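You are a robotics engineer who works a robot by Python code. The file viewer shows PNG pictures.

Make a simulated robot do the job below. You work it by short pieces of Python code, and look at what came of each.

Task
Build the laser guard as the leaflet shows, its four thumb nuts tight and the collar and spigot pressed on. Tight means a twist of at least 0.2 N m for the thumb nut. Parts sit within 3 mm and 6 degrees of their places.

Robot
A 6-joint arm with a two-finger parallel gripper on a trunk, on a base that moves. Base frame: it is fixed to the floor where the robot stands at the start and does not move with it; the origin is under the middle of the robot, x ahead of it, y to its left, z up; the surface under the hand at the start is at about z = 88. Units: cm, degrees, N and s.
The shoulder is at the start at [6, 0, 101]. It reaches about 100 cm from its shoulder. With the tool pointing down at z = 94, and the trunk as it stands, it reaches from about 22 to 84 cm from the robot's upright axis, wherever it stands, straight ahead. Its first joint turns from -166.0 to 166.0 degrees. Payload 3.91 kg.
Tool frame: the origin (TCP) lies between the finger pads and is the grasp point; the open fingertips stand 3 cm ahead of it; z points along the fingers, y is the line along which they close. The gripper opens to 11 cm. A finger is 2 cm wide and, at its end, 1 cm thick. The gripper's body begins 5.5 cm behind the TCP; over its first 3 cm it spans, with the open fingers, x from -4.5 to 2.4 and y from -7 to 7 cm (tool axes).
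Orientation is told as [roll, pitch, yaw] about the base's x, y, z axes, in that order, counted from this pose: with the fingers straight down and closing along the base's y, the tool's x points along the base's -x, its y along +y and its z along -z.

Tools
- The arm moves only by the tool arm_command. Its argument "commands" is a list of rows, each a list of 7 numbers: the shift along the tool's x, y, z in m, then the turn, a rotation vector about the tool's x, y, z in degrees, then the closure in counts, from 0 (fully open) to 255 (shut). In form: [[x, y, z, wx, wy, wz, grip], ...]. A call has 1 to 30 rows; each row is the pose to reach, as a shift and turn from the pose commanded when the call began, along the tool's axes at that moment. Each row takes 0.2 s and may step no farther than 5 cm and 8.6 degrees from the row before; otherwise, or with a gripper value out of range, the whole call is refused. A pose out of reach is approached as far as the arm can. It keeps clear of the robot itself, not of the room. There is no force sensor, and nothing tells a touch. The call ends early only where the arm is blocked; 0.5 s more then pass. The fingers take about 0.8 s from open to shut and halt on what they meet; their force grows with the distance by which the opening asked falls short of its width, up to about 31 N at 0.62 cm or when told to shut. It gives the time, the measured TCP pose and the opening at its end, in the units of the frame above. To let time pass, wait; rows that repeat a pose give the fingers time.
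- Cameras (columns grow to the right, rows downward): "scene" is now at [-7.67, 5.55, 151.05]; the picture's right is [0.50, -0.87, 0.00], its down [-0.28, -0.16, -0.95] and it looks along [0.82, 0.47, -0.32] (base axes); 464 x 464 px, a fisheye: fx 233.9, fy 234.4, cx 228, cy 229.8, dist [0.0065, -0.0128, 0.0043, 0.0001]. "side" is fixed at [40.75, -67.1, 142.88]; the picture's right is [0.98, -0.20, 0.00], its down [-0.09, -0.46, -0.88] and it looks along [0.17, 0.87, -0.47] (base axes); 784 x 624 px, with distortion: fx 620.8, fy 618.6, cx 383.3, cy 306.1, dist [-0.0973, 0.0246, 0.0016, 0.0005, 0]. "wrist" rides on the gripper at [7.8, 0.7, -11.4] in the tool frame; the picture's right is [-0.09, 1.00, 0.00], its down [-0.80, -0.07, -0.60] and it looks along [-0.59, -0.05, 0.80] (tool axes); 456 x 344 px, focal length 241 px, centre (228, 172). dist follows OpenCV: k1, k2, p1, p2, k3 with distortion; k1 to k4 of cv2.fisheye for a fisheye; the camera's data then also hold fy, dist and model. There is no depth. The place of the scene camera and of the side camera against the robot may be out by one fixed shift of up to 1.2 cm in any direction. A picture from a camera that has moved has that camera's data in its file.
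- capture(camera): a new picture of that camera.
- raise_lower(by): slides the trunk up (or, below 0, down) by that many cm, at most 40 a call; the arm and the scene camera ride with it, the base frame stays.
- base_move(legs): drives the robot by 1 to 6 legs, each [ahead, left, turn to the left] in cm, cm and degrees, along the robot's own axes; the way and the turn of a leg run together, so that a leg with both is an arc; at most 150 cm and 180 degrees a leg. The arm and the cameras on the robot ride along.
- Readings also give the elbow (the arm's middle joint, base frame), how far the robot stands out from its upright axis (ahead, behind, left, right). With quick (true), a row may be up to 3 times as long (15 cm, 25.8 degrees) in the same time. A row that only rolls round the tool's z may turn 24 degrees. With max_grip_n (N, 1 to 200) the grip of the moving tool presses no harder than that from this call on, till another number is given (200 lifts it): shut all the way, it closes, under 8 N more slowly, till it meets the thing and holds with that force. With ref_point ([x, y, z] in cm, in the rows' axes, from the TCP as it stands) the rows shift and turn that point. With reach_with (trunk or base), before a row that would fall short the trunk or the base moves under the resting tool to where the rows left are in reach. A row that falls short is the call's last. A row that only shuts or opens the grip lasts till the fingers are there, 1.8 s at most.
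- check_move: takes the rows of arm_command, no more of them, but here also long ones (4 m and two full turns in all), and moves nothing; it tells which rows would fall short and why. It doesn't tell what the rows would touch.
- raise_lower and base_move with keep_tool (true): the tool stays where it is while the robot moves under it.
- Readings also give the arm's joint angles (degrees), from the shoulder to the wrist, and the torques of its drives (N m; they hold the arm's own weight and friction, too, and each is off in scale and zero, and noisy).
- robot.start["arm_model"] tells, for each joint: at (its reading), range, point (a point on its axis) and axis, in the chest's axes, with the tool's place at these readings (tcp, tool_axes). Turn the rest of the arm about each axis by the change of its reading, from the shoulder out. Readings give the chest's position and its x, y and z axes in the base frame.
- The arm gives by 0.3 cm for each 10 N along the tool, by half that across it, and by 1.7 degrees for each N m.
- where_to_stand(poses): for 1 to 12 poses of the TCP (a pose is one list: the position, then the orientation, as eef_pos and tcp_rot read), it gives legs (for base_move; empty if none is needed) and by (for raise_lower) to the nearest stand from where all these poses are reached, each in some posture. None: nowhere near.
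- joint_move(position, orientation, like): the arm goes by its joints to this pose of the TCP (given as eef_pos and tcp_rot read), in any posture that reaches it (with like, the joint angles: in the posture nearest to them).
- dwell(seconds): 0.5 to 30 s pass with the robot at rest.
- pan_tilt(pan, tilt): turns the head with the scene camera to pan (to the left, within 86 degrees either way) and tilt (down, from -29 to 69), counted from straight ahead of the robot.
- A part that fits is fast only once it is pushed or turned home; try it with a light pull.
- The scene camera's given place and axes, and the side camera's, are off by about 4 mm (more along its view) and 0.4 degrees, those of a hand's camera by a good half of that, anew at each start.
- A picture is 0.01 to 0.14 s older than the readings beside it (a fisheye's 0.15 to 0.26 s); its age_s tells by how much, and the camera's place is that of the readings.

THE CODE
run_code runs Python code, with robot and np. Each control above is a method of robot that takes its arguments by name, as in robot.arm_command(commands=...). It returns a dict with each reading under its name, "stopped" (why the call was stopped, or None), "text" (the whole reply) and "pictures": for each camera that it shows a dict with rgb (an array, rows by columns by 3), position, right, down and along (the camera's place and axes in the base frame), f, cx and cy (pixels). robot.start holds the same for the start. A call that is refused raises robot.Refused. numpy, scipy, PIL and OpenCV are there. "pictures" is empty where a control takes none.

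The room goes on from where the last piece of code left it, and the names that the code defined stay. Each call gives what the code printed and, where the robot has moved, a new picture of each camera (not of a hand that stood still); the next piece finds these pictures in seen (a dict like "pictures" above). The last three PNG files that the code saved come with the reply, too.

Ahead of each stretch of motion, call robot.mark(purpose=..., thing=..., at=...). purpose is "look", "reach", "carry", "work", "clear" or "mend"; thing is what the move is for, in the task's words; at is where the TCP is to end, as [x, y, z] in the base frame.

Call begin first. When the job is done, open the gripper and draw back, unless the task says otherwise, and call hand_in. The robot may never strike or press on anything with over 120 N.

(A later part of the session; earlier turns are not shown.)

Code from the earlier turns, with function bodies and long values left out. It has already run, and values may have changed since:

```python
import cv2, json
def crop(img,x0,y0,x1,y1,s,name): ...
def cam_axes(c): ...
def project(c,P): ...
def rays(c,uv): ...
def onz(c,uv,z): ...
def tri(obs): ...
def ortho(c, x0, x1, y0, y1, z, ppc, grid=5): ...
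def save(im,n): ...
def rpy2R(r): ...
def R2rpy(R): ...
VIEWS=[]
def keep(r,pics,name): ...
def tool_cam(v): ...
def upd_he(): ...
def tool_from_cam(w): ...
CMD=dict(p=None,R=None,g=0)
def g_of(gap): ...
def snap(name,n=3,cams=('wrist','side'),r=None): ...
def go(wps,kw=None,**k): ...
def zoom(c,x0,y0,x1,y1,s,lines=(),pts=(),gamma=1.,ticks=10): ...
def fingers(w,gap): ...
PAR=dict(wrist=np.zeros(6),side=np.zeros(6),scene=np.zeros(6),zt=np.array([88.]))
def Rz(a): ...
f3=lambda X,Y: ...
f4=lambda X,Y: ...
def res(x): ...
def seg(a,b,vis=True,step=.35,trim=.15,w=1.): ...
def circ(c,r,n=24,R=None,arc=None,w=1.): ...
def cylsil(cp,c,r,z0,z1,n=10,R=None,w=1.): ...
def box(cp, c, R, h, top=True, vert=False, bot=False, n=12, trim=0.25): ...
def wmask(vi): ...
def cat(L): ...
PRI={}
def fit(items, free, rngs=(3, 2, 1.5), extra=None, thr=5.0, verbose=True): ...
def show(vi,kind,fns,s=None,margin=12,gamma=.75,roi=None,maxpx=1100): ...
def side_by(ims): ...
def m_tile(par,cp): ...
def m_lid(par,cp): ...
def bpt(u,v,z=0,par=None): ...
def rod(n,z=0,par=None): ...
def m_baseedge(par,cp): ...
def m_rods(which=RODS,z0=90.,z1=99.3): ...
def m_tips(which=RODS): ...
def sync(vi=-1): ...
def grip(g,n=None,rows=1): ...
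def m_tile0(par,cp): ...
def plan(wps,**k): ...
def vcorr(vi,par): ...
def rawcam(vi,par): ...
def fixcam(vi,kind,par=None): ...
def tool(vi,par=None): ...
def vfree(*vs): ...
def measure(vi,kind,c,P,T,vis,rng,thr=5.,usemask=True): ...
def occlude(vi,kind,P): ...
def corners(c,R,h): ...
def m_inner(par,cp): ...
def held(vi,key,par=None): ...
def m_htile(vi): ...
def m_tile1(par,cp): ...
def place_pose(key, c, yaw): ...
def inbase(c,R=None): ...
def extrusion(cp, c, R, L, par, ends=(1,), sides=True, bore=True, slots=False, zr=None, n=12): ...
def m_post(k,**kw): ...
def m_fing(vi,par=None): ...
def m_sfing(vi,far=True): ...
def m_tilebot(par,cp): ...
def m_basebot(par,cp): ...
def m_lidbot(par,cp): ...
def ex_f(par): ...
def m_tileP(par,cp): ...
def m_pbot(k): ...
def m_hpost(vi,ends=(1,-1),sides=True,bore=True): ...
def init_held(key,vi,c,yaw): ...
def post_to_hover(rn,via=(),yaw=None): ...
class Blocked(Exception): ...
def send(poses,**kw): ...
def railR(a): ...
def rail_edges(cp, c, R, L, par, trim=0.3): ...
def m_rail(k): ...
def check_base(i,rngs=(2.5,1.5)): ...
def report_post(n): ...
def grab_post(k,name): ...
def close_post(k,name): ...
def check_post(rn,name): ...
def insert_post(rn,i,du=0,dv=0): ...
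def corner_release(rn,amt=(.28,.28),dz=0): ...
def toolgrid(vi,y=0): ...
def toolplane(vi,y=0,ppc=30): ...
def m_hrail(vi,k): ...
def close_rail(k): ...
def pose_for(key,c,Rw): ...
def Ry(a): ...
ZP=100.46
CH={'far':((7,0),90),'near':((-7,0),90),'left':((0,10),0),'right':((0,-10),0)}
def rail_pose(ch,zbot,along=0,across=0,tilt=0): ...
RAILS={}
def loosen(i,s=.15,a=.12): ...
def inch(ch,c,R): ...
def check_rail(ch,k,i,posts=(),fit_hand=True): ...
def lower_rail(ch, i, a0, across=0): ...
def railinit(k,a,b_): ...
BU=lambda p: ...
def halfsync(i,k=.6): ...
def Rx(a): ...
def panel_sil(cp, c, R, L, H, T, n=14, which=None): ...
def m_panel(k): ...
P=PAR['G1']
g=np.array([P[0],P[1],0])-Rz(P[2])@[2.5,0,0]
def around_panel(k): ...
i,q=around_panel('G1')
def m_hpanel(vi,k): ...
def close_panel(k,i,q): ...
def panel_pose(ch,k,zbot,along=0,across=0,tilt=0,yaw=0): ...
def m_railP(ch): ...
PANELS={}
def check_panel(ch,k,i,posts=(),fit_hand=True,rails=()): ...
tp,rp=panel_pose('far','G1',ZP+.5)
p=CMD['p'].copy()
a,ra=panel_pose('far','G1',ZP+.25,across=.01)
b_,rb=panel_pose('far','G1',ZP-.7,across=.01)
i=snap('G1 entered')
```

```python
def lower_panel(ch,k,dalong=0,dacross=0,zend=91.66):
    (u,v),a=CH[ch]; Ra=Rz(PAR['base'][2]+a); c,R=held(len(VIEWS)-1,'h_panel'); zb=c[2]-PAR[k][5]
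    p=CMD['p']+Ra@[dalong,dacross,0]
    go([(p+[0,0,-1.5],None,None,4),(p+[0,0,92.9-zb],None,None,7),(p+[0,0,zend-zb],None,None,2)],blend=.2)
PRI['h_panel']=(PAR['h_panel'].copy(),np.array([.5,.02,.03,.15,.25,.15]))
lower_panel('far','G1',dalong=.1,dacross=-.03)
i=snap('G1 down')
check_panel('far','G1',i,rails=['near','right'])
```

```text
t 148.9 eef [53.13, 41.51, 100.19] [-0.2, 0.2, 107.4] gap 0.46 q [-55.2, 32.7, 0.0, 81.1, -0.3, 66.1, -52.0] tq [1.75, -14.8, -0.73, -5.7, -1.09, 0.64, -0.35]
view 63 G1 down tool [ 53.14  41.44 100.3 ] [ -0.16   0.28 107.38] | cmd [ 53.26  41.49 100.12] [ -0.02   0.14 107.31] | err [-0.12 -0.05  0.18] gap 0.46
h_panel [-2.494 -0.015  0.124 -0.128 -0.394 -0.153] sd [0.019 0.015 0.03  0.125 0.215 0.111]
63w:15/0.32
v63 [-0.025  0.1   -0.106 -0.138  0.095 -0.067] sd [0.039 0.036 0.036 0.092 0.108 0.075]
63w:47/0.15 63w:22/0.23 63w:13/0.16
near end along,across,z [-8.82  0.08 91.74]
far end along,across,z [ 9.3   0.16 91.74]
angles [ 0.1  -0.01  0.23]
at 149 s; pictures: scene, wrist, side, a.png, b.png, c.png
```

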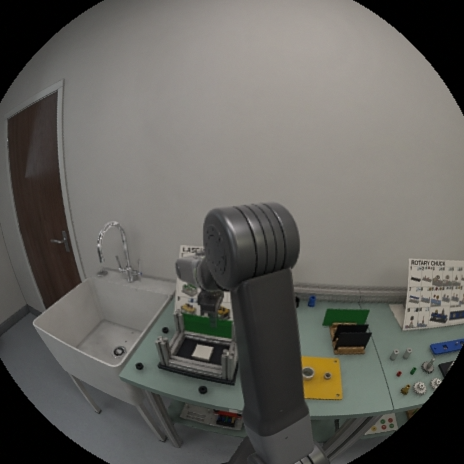

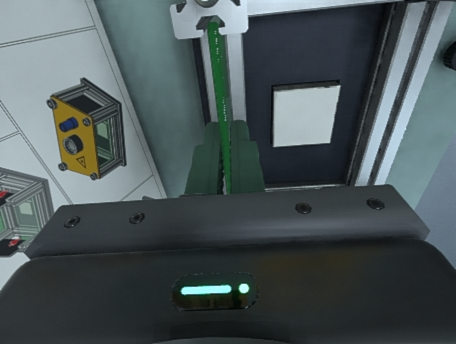

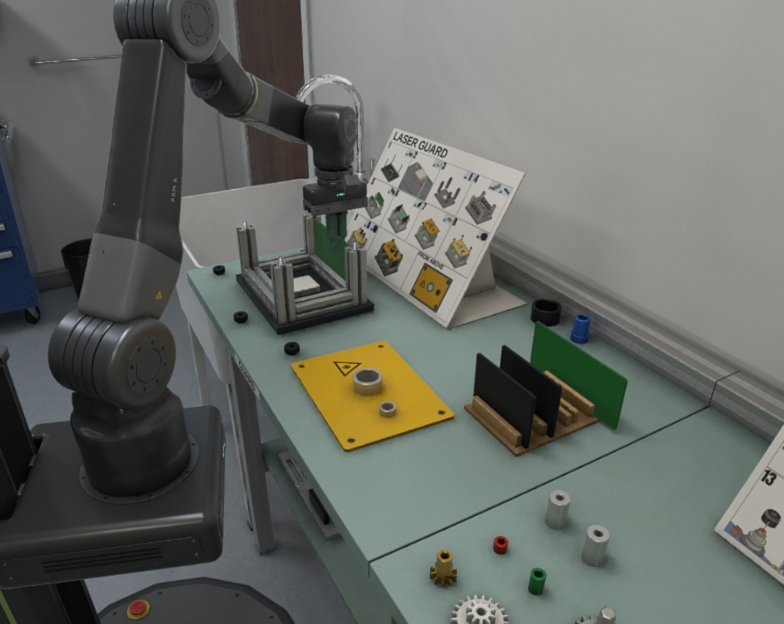

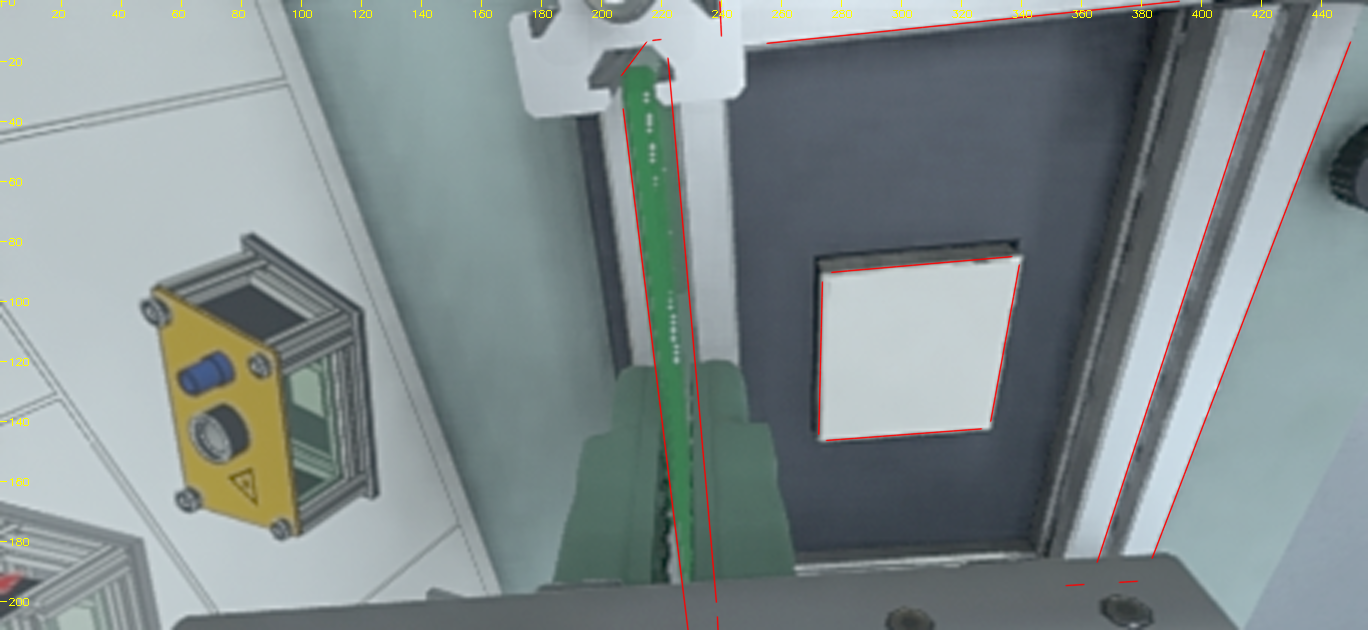

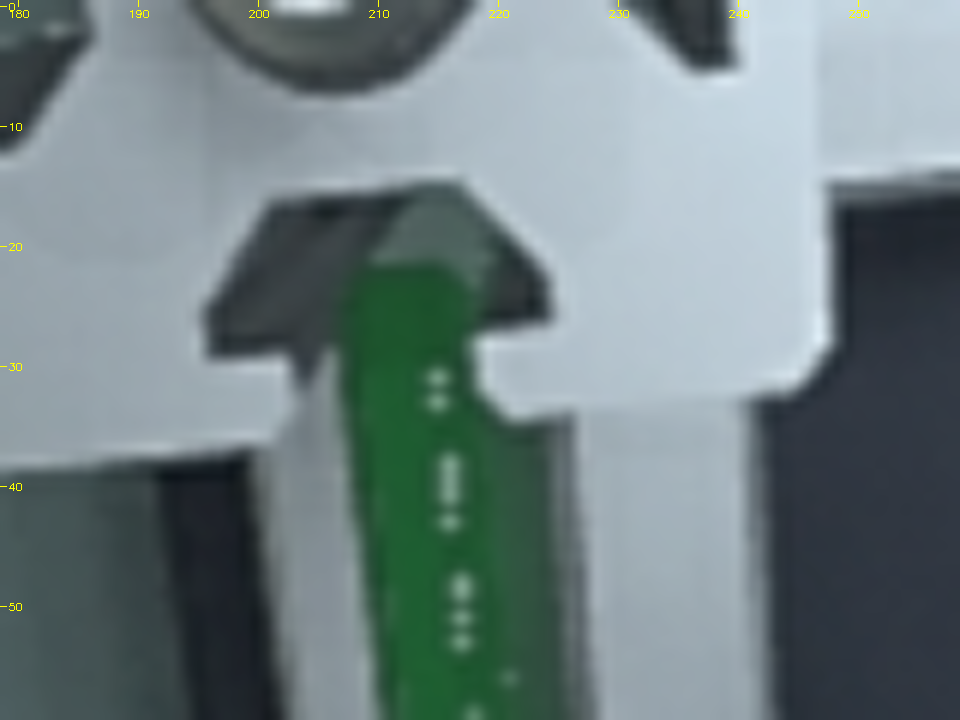

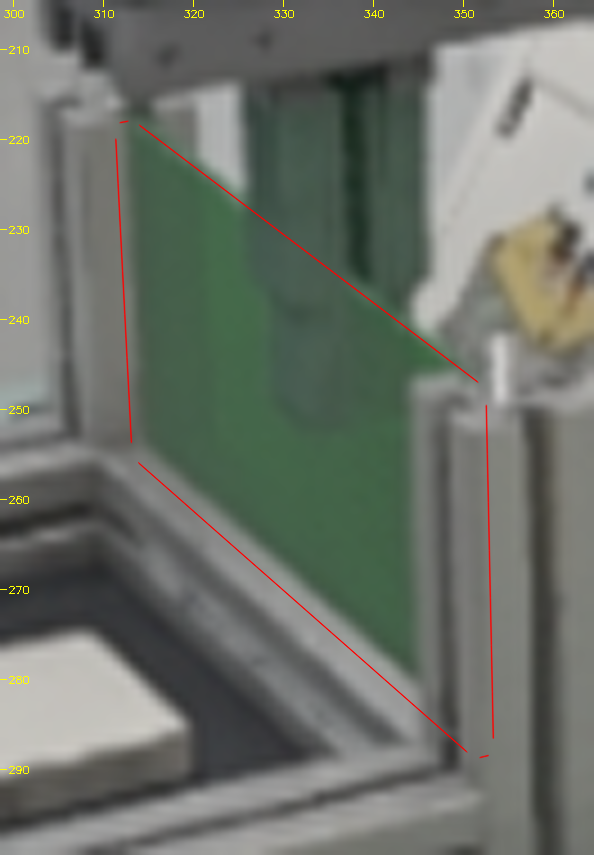

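```python
def release_panel(ch,k,thing):
    robot.mark(purpose='clear',thing=thing,at=list((CMD['p']+[0,0,6]).round(1)))
    grip(g_of(2.6)); i=snap(k+' released',n=2); PANELS[ch]=k; return i
i=release_panel('far','G1','green window')
save(zoom(fixcam(i,'wrist'),170,0,290,130,7,gamma=.8),'b.png')
halfsync(i,.5); p=CMD['p'].copy(); P=PAR['G2']; P[2]=107.2; g=np.array([P[0],P[1],0])-Rz(P[2])@[2.5,0,0]
robot.mark(purpose='reach',thing='green window',at=[g[0],g[1],96.9])
go([([p[0],p[1],107],None,None,14),([68,16,106.5],None,None),(g+[0,0,104],P[2],None),(g+[0,0,96.9],P[2],None,7)],blend=[1.5,8,2.2])
i,q=around_panel('G2')
```

```text
t 149.8 eef [52.99, 41.47, 100.03] [-0.1, 0.3, 107.4] gap 2.54 q [-55.2, 32.8, 0.0, 81.2, -0.3, 66.0, -52.0] tq [2.55, -16.85, -0.9, -6.63, -0.99, 0.65, -0.36]
view 64 G1 released tool [ 53.16  41.45 100.14] [ -0.25   0.23 107.38] | cmd [ 53.26  41.49 100.12] [ -0.02   0.14 107.31] | err [-0.1  -0.04  0.02] gap 2.54
t 154.9 eef [82.78, -2.57, 97.3] [0.1, 0.0, 107.5] gap 2.54 q [0.2, 50.7, 0.0, 54.7, 0.0, 74.6, -107.5] tq [1.96, -23.76, -0.83, -6.83, -1.2, 0.53, -0.27]
view 65 G2 around tool [82.88 -2.5  97.04] [  0.07  -0.07 107.46] | cmd [82.83 -2.6  96.9 ] [  0.    0.  107.2] | err [0.05 0.1  0.14] gap 2.54
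G2 [ 82.051  -0.131 107.656  96.88   18.12    8.3     0.5     0.791] sd [0.017 0.012 0.126 0.137]
65w:28/0.32
panel in the tool [-2.51  0.08  0.16] yaw 0.19
at 155 s; pictures: scene, wrist, side, b.png, a.png
```

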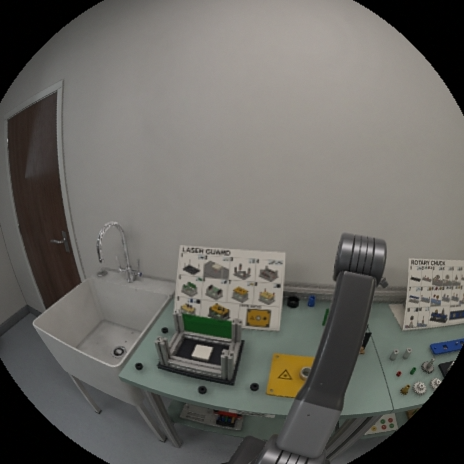

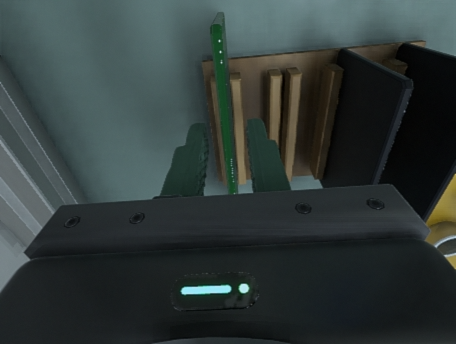

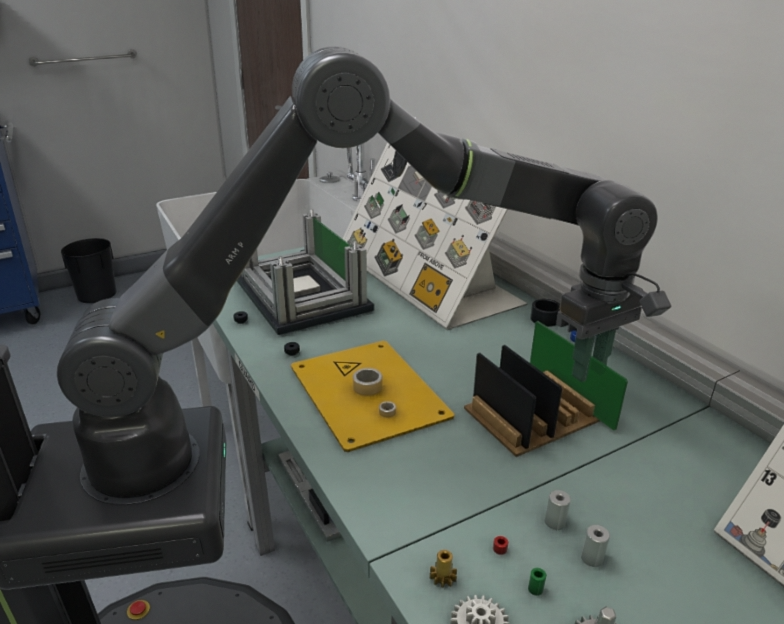

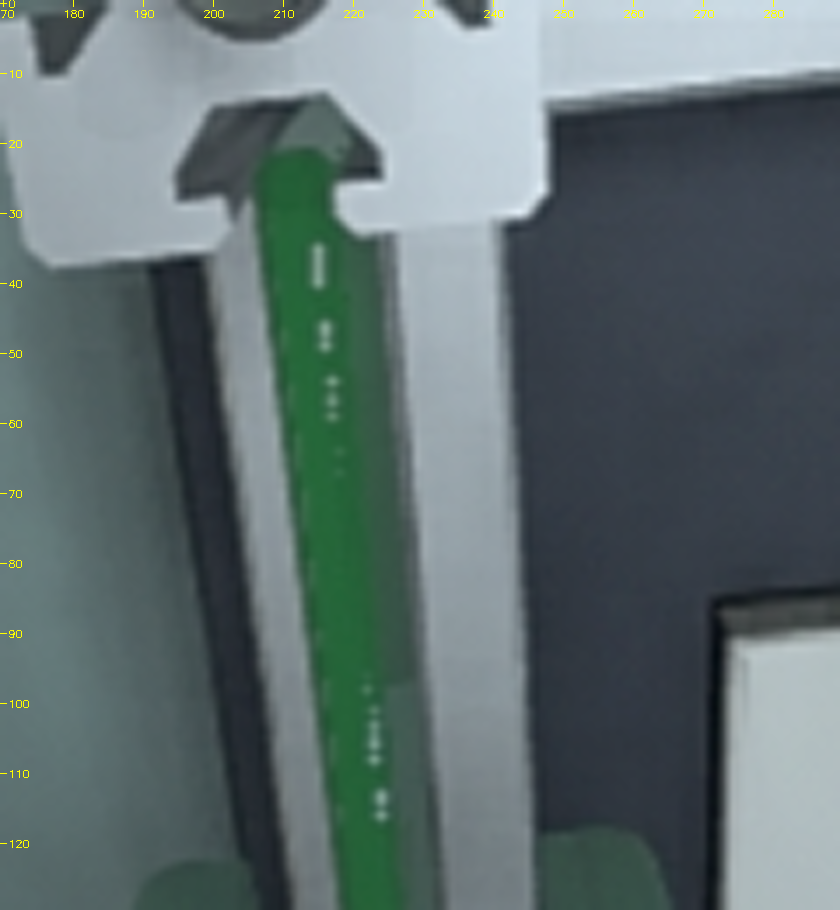

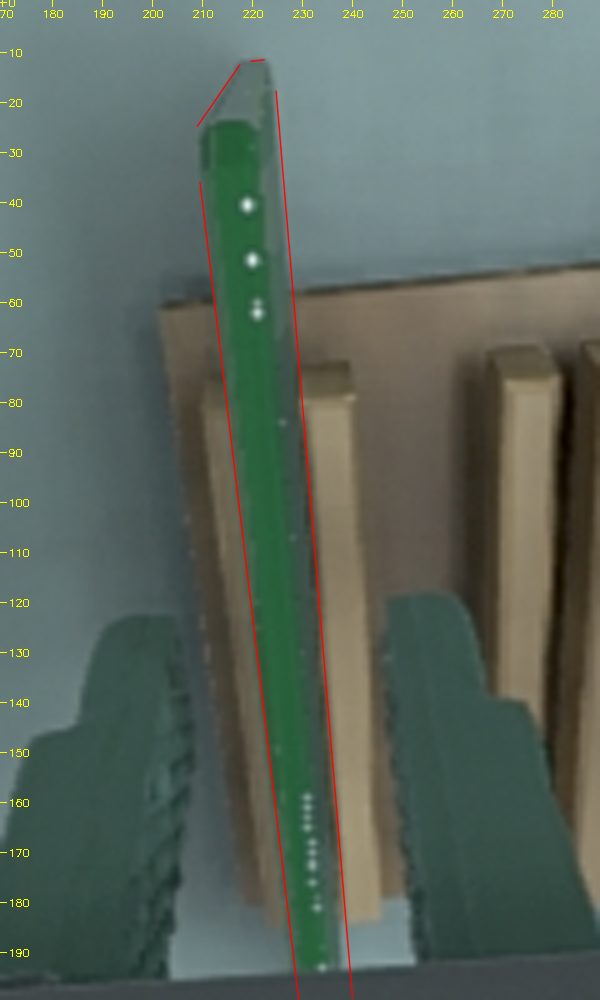

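```python
def close_panel(k,i,q):
    if abs(q[1])>.12: send([(CMD['p']+CMD['R']@[0,q[1]*.8,0],CMD['R'],CMD['g'])])
    grip(255)
    j=snap(k+' gripped',n=2); P=PAR[k]; yt=R2rpy(tool(i)[1])[2]; a=P[2]+180*round((yt-P[2])/180)
    init_held('h_panel',i,[P[0],P[1],P[3]],a); PAR['h_panel'][[1,3,5]]=0
    PAR['h_panel'][2]=(tool(i)[0][2]+tool(j)[0][2]+VIEWS[i]['p'][2]+VIEWS[j]['p'][2])/4-P[3]
    PRI['h_panel']=(PAR['h_panel'].copy(),np.array([.5,.02,.03,.15,.25,.15])); print(PAR['h_panel'])
    return j
close_panel('G2',65,q)
tp,rp=panel_pose('near','G2',ZP+.6); print(tp,rp)
robot.mark(purpose='carry',thing='green window',at=list(panel_pose('near','G2',91.8)[0].round(1)))
p=CMD['p'].copy()
go([(p+[0,0,3],None,None,7),(p+[0,0,14.8],None,None,16),(tp+[0,0,2.6],rp,None),(tp,rp,None,3)],blend=[.5,4,1.2])
i=snap('G2 over slots')
check_panel('near','G2',i,posts=['NR'],rails=['right'])
```

```text
t 155.7 eef [82.76, -2.61, 97.33] [0.1, 0.0, 107.5] gap 0.47 q [0.2, 50.7, 0.0, 54.6, 0.0, 74.7, -107.5] tq [1.74, -23.96, -0.79, -7.36, -1.02, 0.62, -0.35]
view 66 G2 gripped tool [82.86 -2.54 97.07] [  0.12  -0.08 107.45] | cmd [82.83 -2.6  96.9 ] [  0.    0.  107.2] | err [0.03 0.06 0.17] gap 0.47
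[-2.50567253  0.          0.30466107  0.          0.06452392  0.        ]
[ 39.93156803  37.15918874 109.66183911] [ -0.          -0.06452392 107.236828  ]
t 161.4 eef [40.09, 37.11, 109.76] [0.1, 0.1, 107.5] gap 0.47 q [-67.0, 13.2, 0.0, 91.0, 0.1, 75.9, -40.3] tq [2.18, -9.2, -0.75, -7.68, -1.09, 0.63, -0.33]
view 67 G2 over slots tool [ 40.09  37.17 110.04] [  0.04   0.07 107.34] | cmd [ 39.93  37.16 109.66] [ -0.    -0.06 107.24] | err [0.16 0.01 0.37] gap 0.47
h_panel [-2.594 -0.003  0.303 -0.08   0.168  0.008] sd [0.021 0.014 0.03  0.093 0.172 0.111]
67w:19/0.14
v67 [ 0.142 -0.045 -0.165  0.017  0.15   0.088] sd [0.039 0.032 0.053 0.076 0.086 0.071]
67w:48/0.12 67w:12/0.18 67w:20/0.23
near end along,across,z [ -9.11  -0.23 101.3 ]
far end along,across,z [  9.01  -0.17 101.25]
angles [0.26 0.18 0.19]
at 161 s; pictures: scene, wrist, side, a.png, b.png, c.png
```

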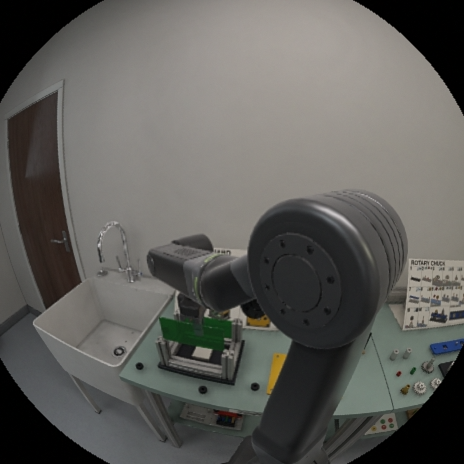

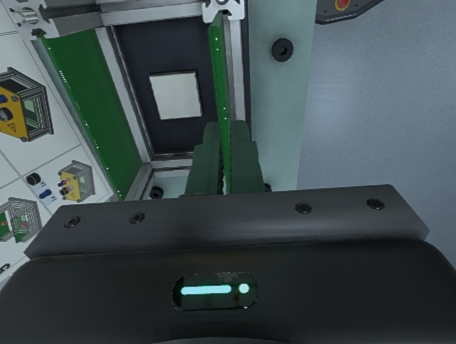

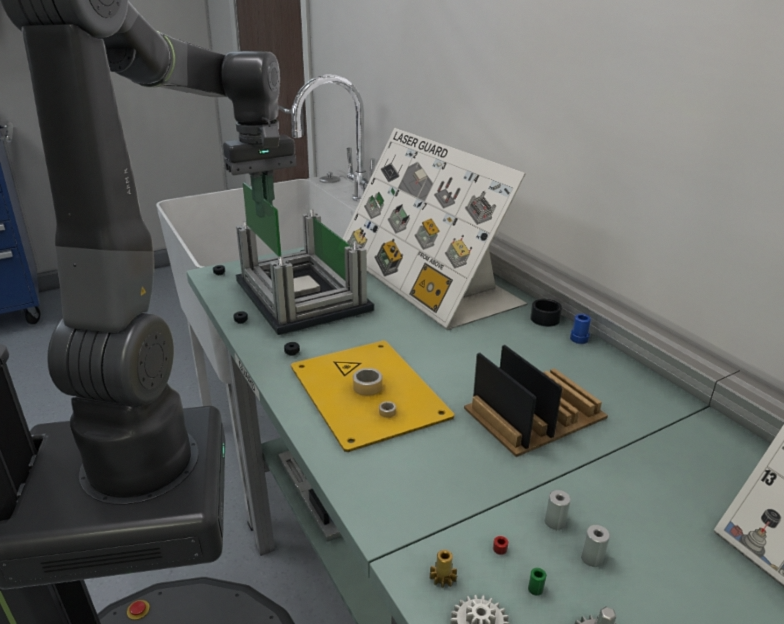

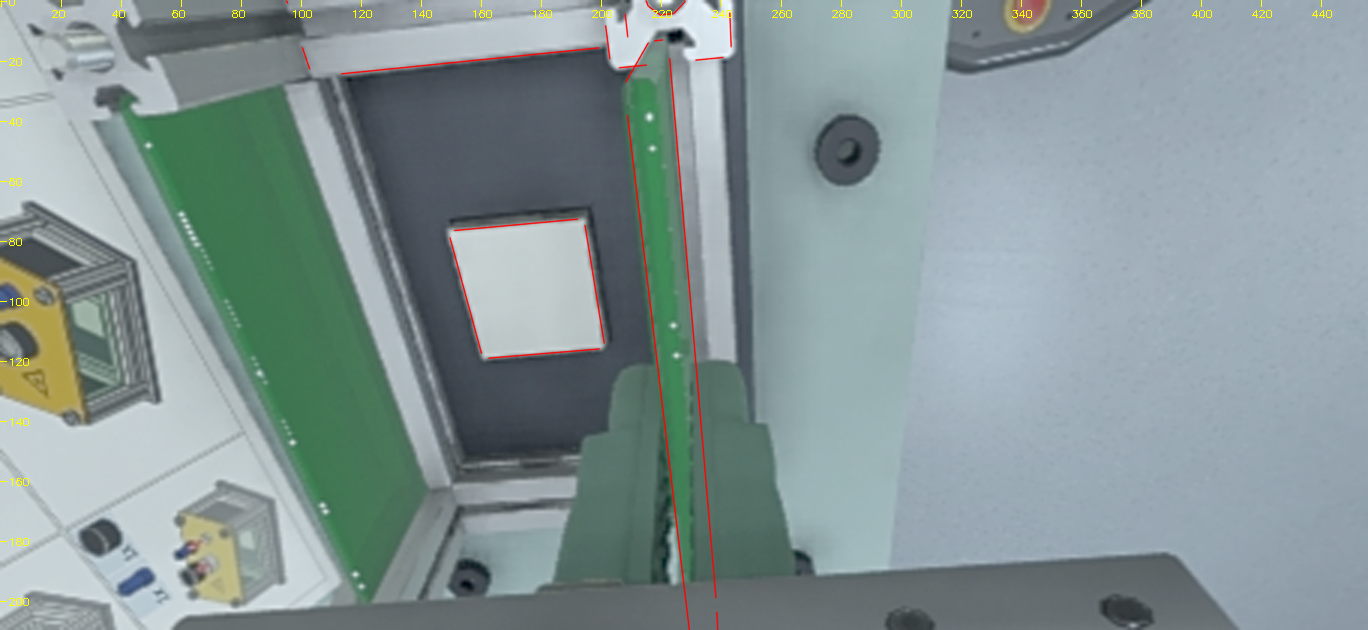

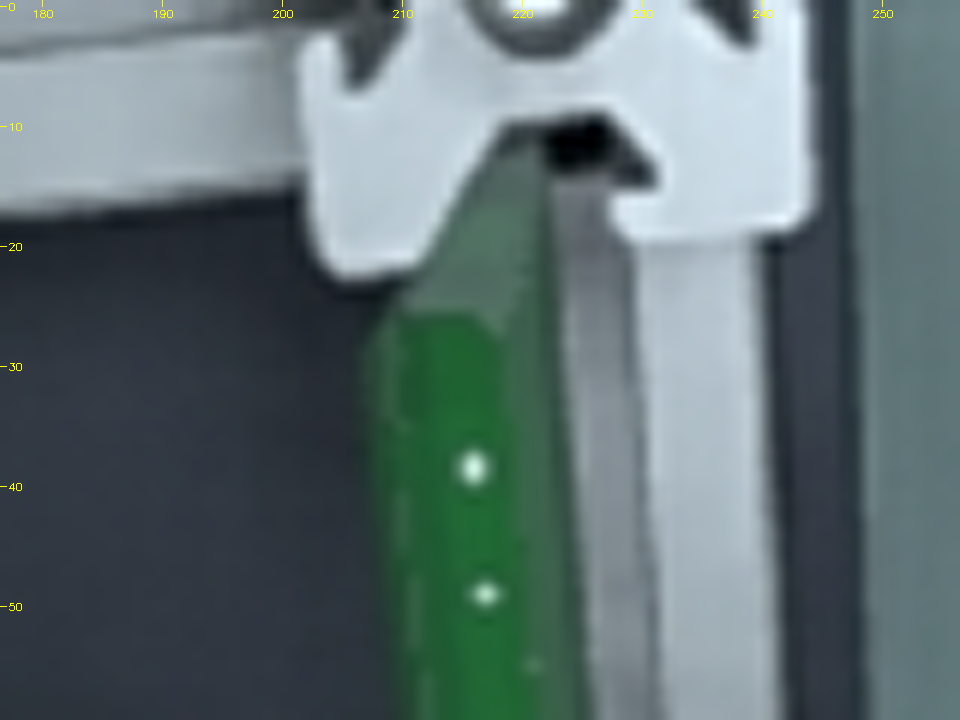

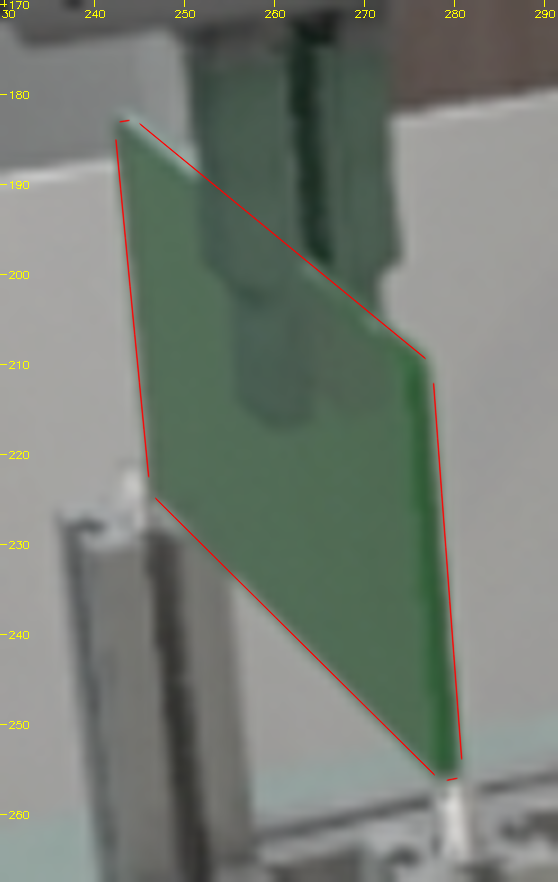

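```python
halfsync(67,.8)
a,ra=panel_pose('near','G2',ZP+.25); b_,rb=panel_pose('near','G2',ZP-.7)
go([(a,ra,None),(b_,rb,None)],v=1.2,blend=.05)
i=snap('G2 entered')
check_panel('near','G2',i,posts=['NR'],rails=['right'],fit_hand=False)
```

```text
t 163.3 eef [39.83, 37.01, 108.29] [0.1, 0.1, 107.5] gap 0.47 q [-67.3, 13.7, 0.0, 93.1, 0.0, 73.2, -40.0] tq [1.52, -9.64, -0.69, -7.06, -1.14, 0.6, -0.25]
view 68 G2 entered tool [ 39.83  36.96 108.21] [  0.25   0.08 107.43] | cmd [ 39.95  37.07 108.36] [ -0.08  -0.17 107.25] | err [-0.12 -0.12 -0.15] gap 0.47
v68 [0.132 0.031 0.038 0.055 0.017 0.025] sd [0.034 0.028 0.049 0.072 0.083 0.068]
68w:48/0.12 68w:14/0.19 68w:20/0.28
near end along,across,z [-9.16  0.05 99.68]
far end along,across,z [ 8.96  0.11 99.62]
angles [0.33 0.19 0.21]
at 163 s; pictures: scene, wrist, side, a.png, b.png, c.png
```

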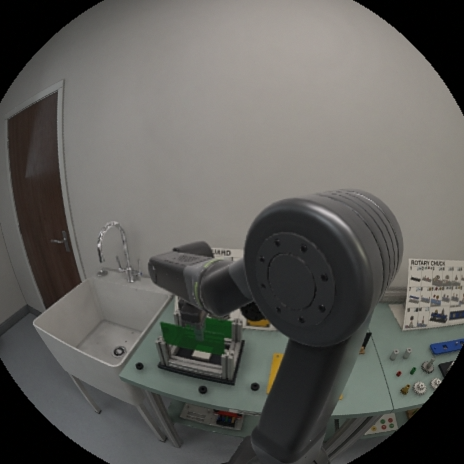

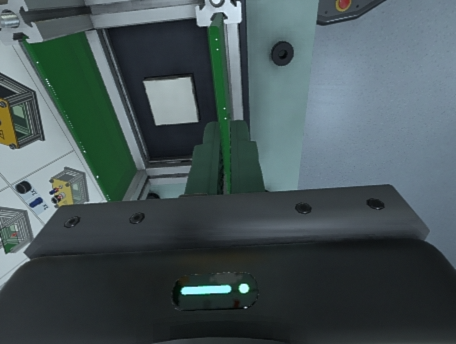

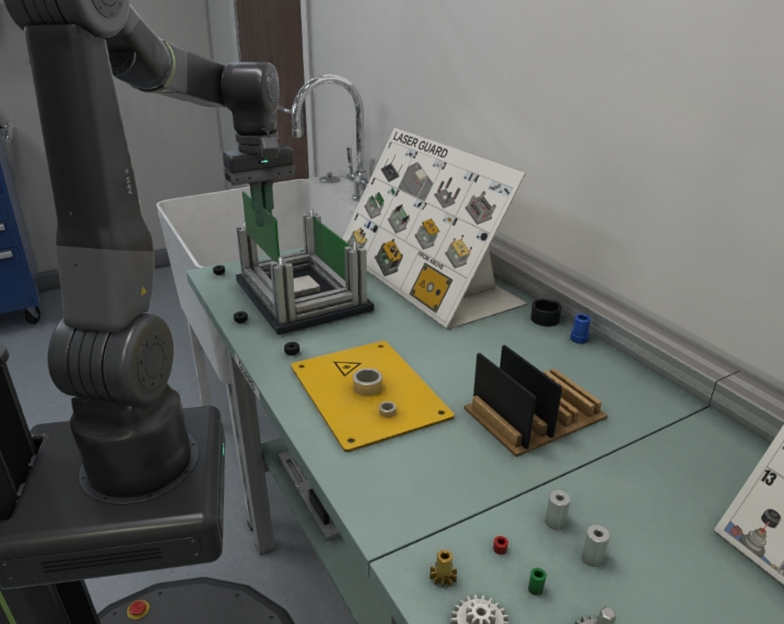

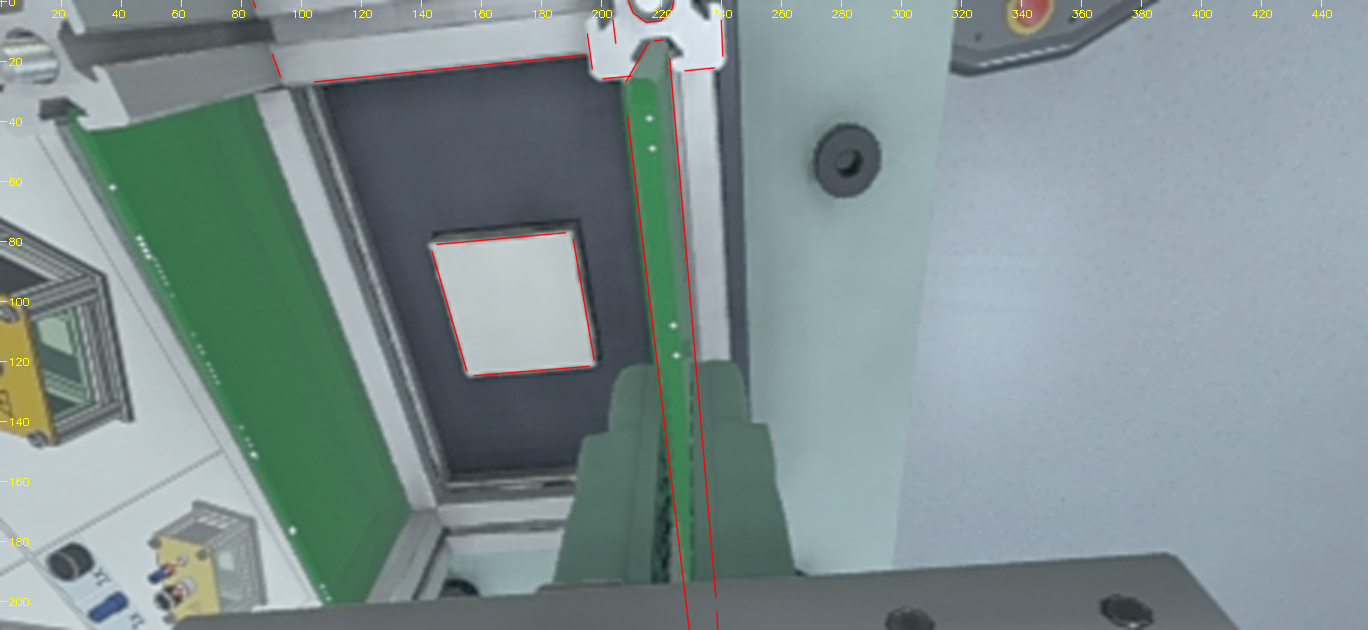

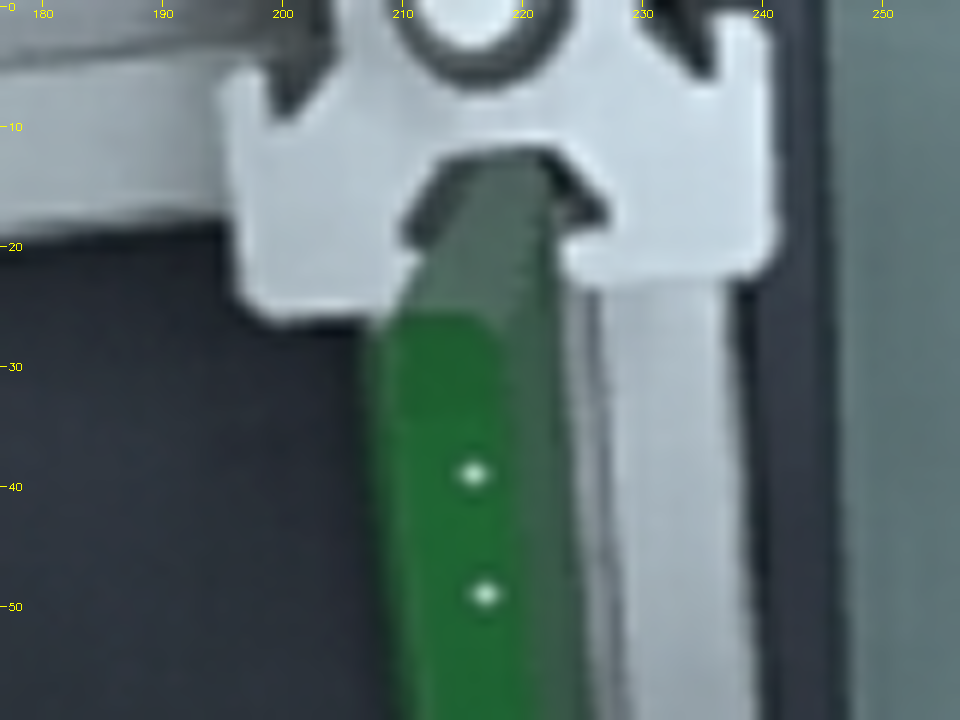

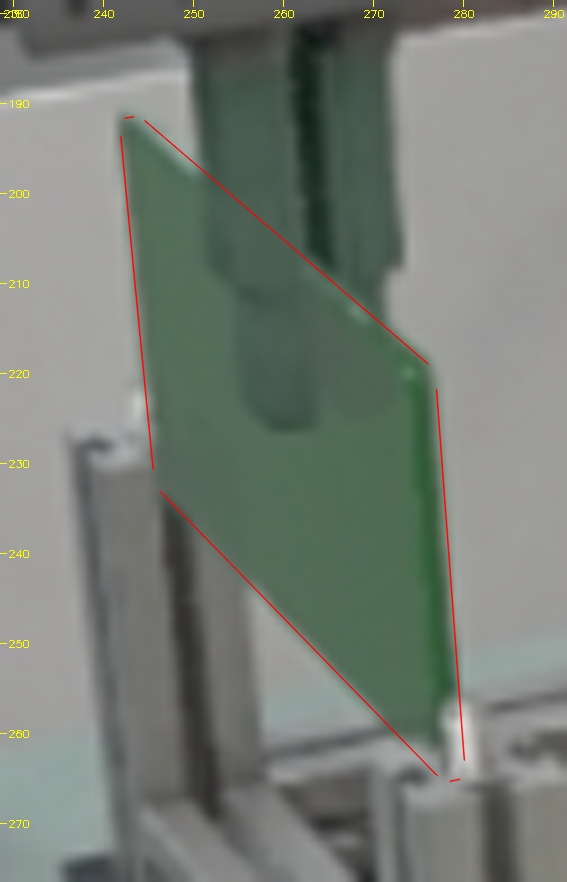

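```python
lower_panel('near','G2',dalong=.05,dacross=-.04)
i=snap('G2 down')
check_panel('near','G2',i,rails=['right'],fit_hand=False)
```

```text
t 165.4 eef [39.81, 37.2, 100.28] [0.1, 0.0, 107.5] gap 0.47 q [-67.5, 19.6, 0.0, 100.3, 0.1, 60.1, -39.9] tq [1.76, -8.25, -0.6, -4.64, -1.09, 0.75, -0.16]
view 69 G2 down tool [ 39.87  37.13 100.31] [  0.12   0.08 107.39] | cmd [ 39.98  37.13 100.37] [ -0.08  -0.17 107.25] | err [-0.11 -0.01 -0.06] gap 0.47
v69 [-0.11   0.012  0.166 -0.014  0.027 -0.072] sd [0.048 0.036 0.041 0.099 0.109 0.084]
69w:40/0.12 69w:18/0.23
near end along,across,z [-8.98  0.19 91.9 ]
far end along,across,z [ 9.14  0.21 91.83]
angles [0.23 0.25 0.07]
at 165 s; pictures: scene, wrist, side, a.png, b.png, c.png
```

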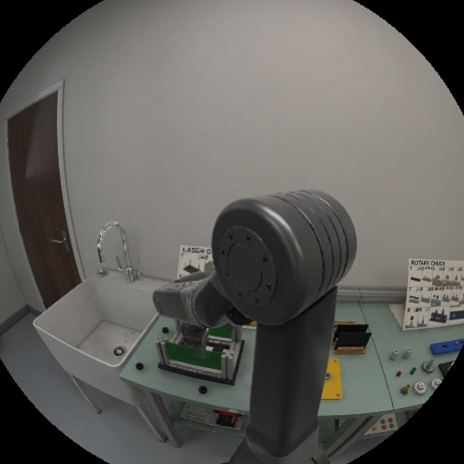

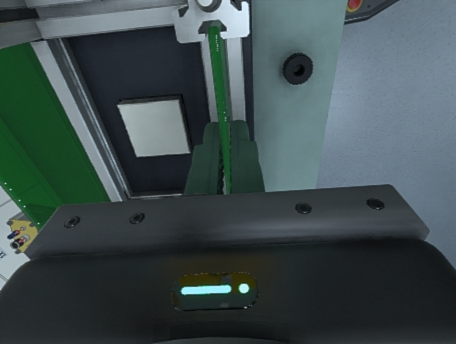

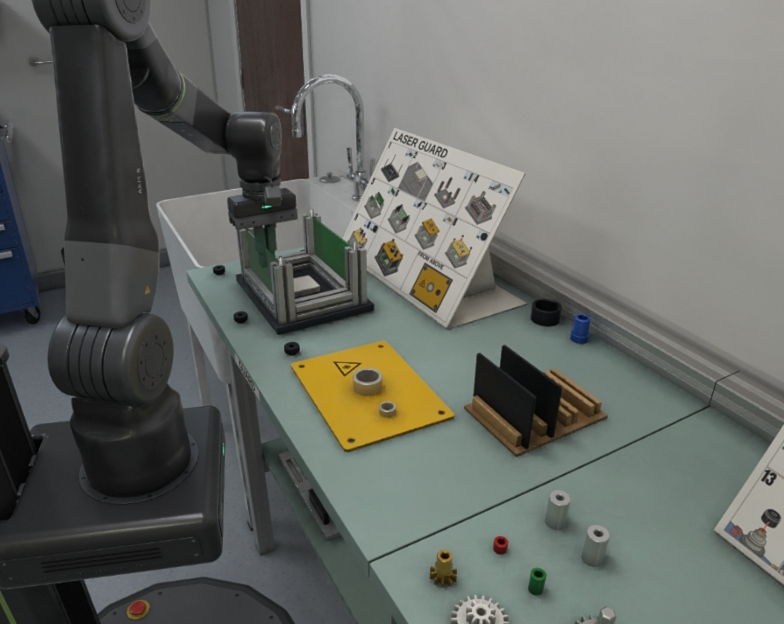

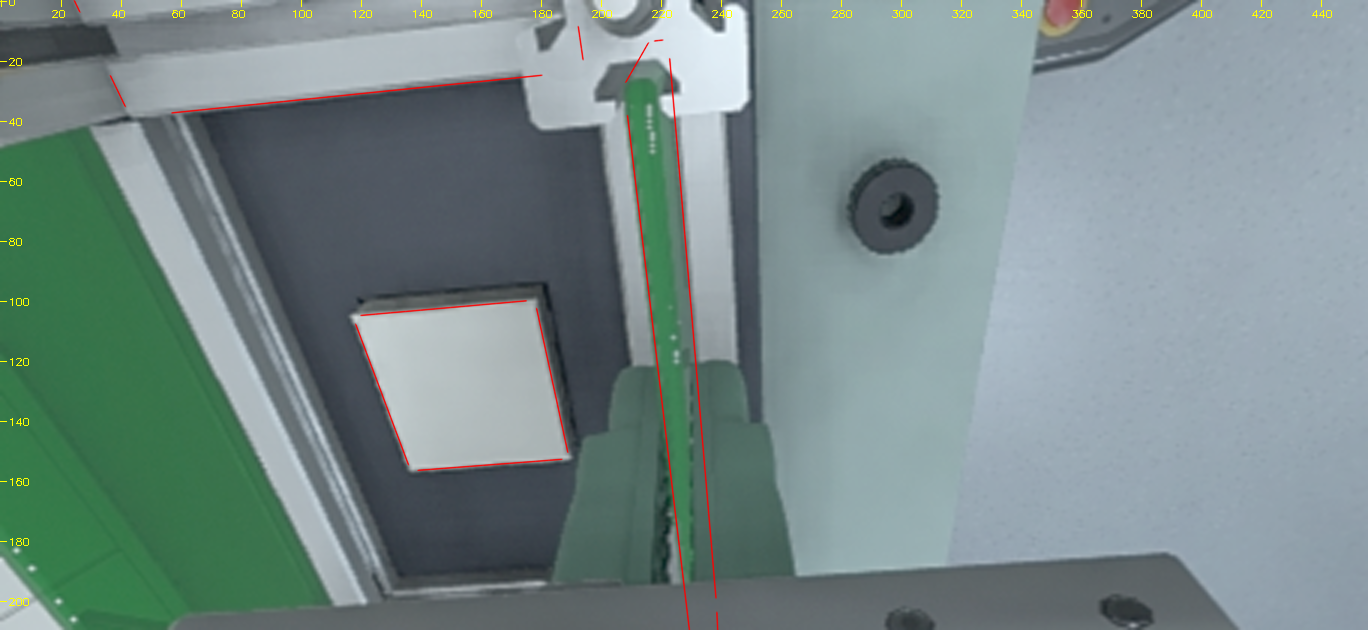

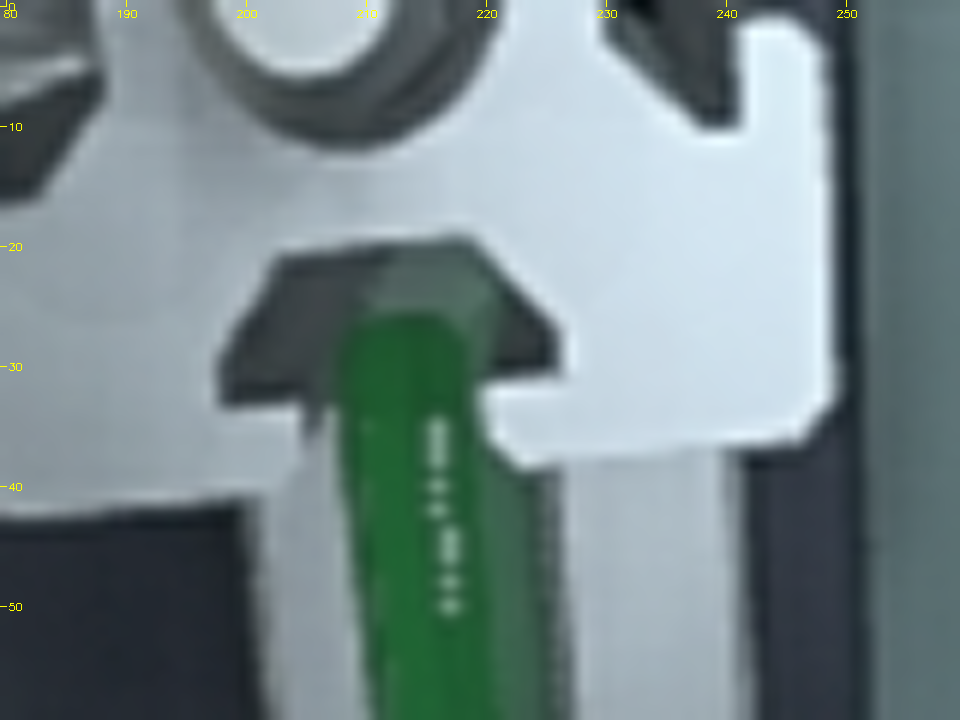

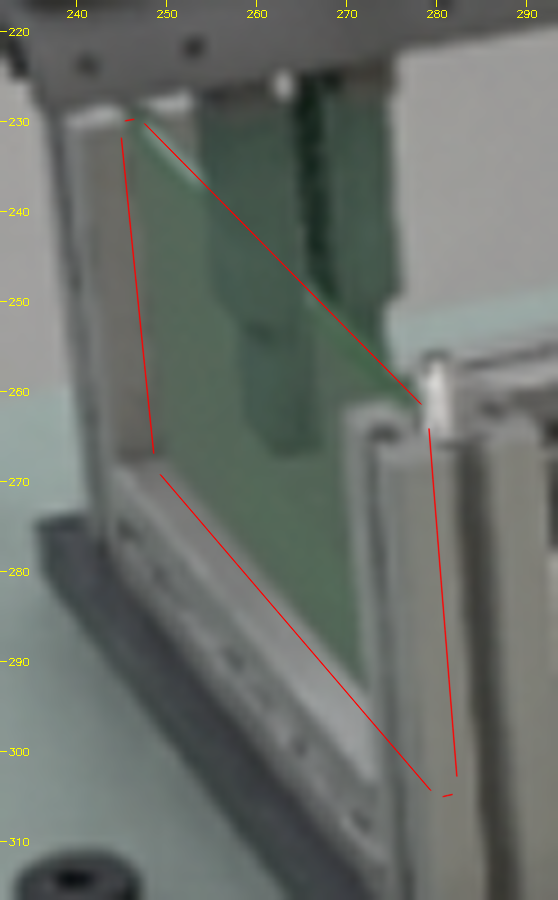

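```python
def release_panel(ch,k,thing):
    robot.mark(purpose='clear',thing=thing,at=list((CMD['p']+[0,0,6]).round(1)))
    grip(g_of(2.3)); i=snap(k+' released',n=2); PANELS[ch]=k; return i
i=release_panel('near','G2','green window')
save(zoom(fixcam(i,'wrist'),170,0,290,130,7,gamma=.8),'b.png')
halfsync(i,.5); p=CMD['p'].copy(); P=PAR['B1']; P[2]=107.3; g=np.array([P[0],P[1],0])
robot.mark(purpose='reach',thing='black panel',at=[g[0],g[1],96.9])
go([([p[0],p[1],107],None,None,14),([55,16,106.5],None,None),(g+[0,0,104],P[2],None),(g+[0,0,96.9],P[2],None,7)],blend=[1.5,8,2.2])
i,q=around_panel('B1')
```

```text
t 166.2 eef [39.76, 37.07, 100.19] [0.1, 0.1, 107.5] gap 2.25 q [-67.6, 19.6, 0.0, 100.5, 0.1, 60.0, -39.8] tq [2.37, -9.73, -0.85, -5.99, -0.9, 0.65, -0.37]
view 70 G2 released tool [ 39.82  37.08 100.24] [  0.13   0.13 107.41] | cmd [ 39.98  37.13 100.37] [ -0.08  -0.17 107.25] | err [-0.16 -0.05 -0.13] gap 2.25
t 171.2 eef [69.3, -4.35, 96.98] [-0.3, 0.0, 106.9] gap 2.25 q [2.2, 35.3, 0.0, 83.0, 0.1, 61.4, -109.0] tq [1.69, -17.13, -0.76, -5.75, -1.07, 0.53, -0.31]
view 71 B1 around tool [69.18 -4.26 96.91] [ -0.32  -0.05 106.95] | cmd [69.46 -4.18 96.9 ] [  0.    0.  107.3] | err [-0.28 -0.08  0.01] gap 2.25
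B1 [ 69.393  -4.165 107.218  96.88   12.05    8.3     0.5     1.308] sd [0.01  0.012 0.114 0.1  ]
71w:35/0.17
panel in the tool [-0.03 -0.24  0.03] yaw 0.27
at 171 s; pictures: scene, wrist, side, b.png, a.png
```

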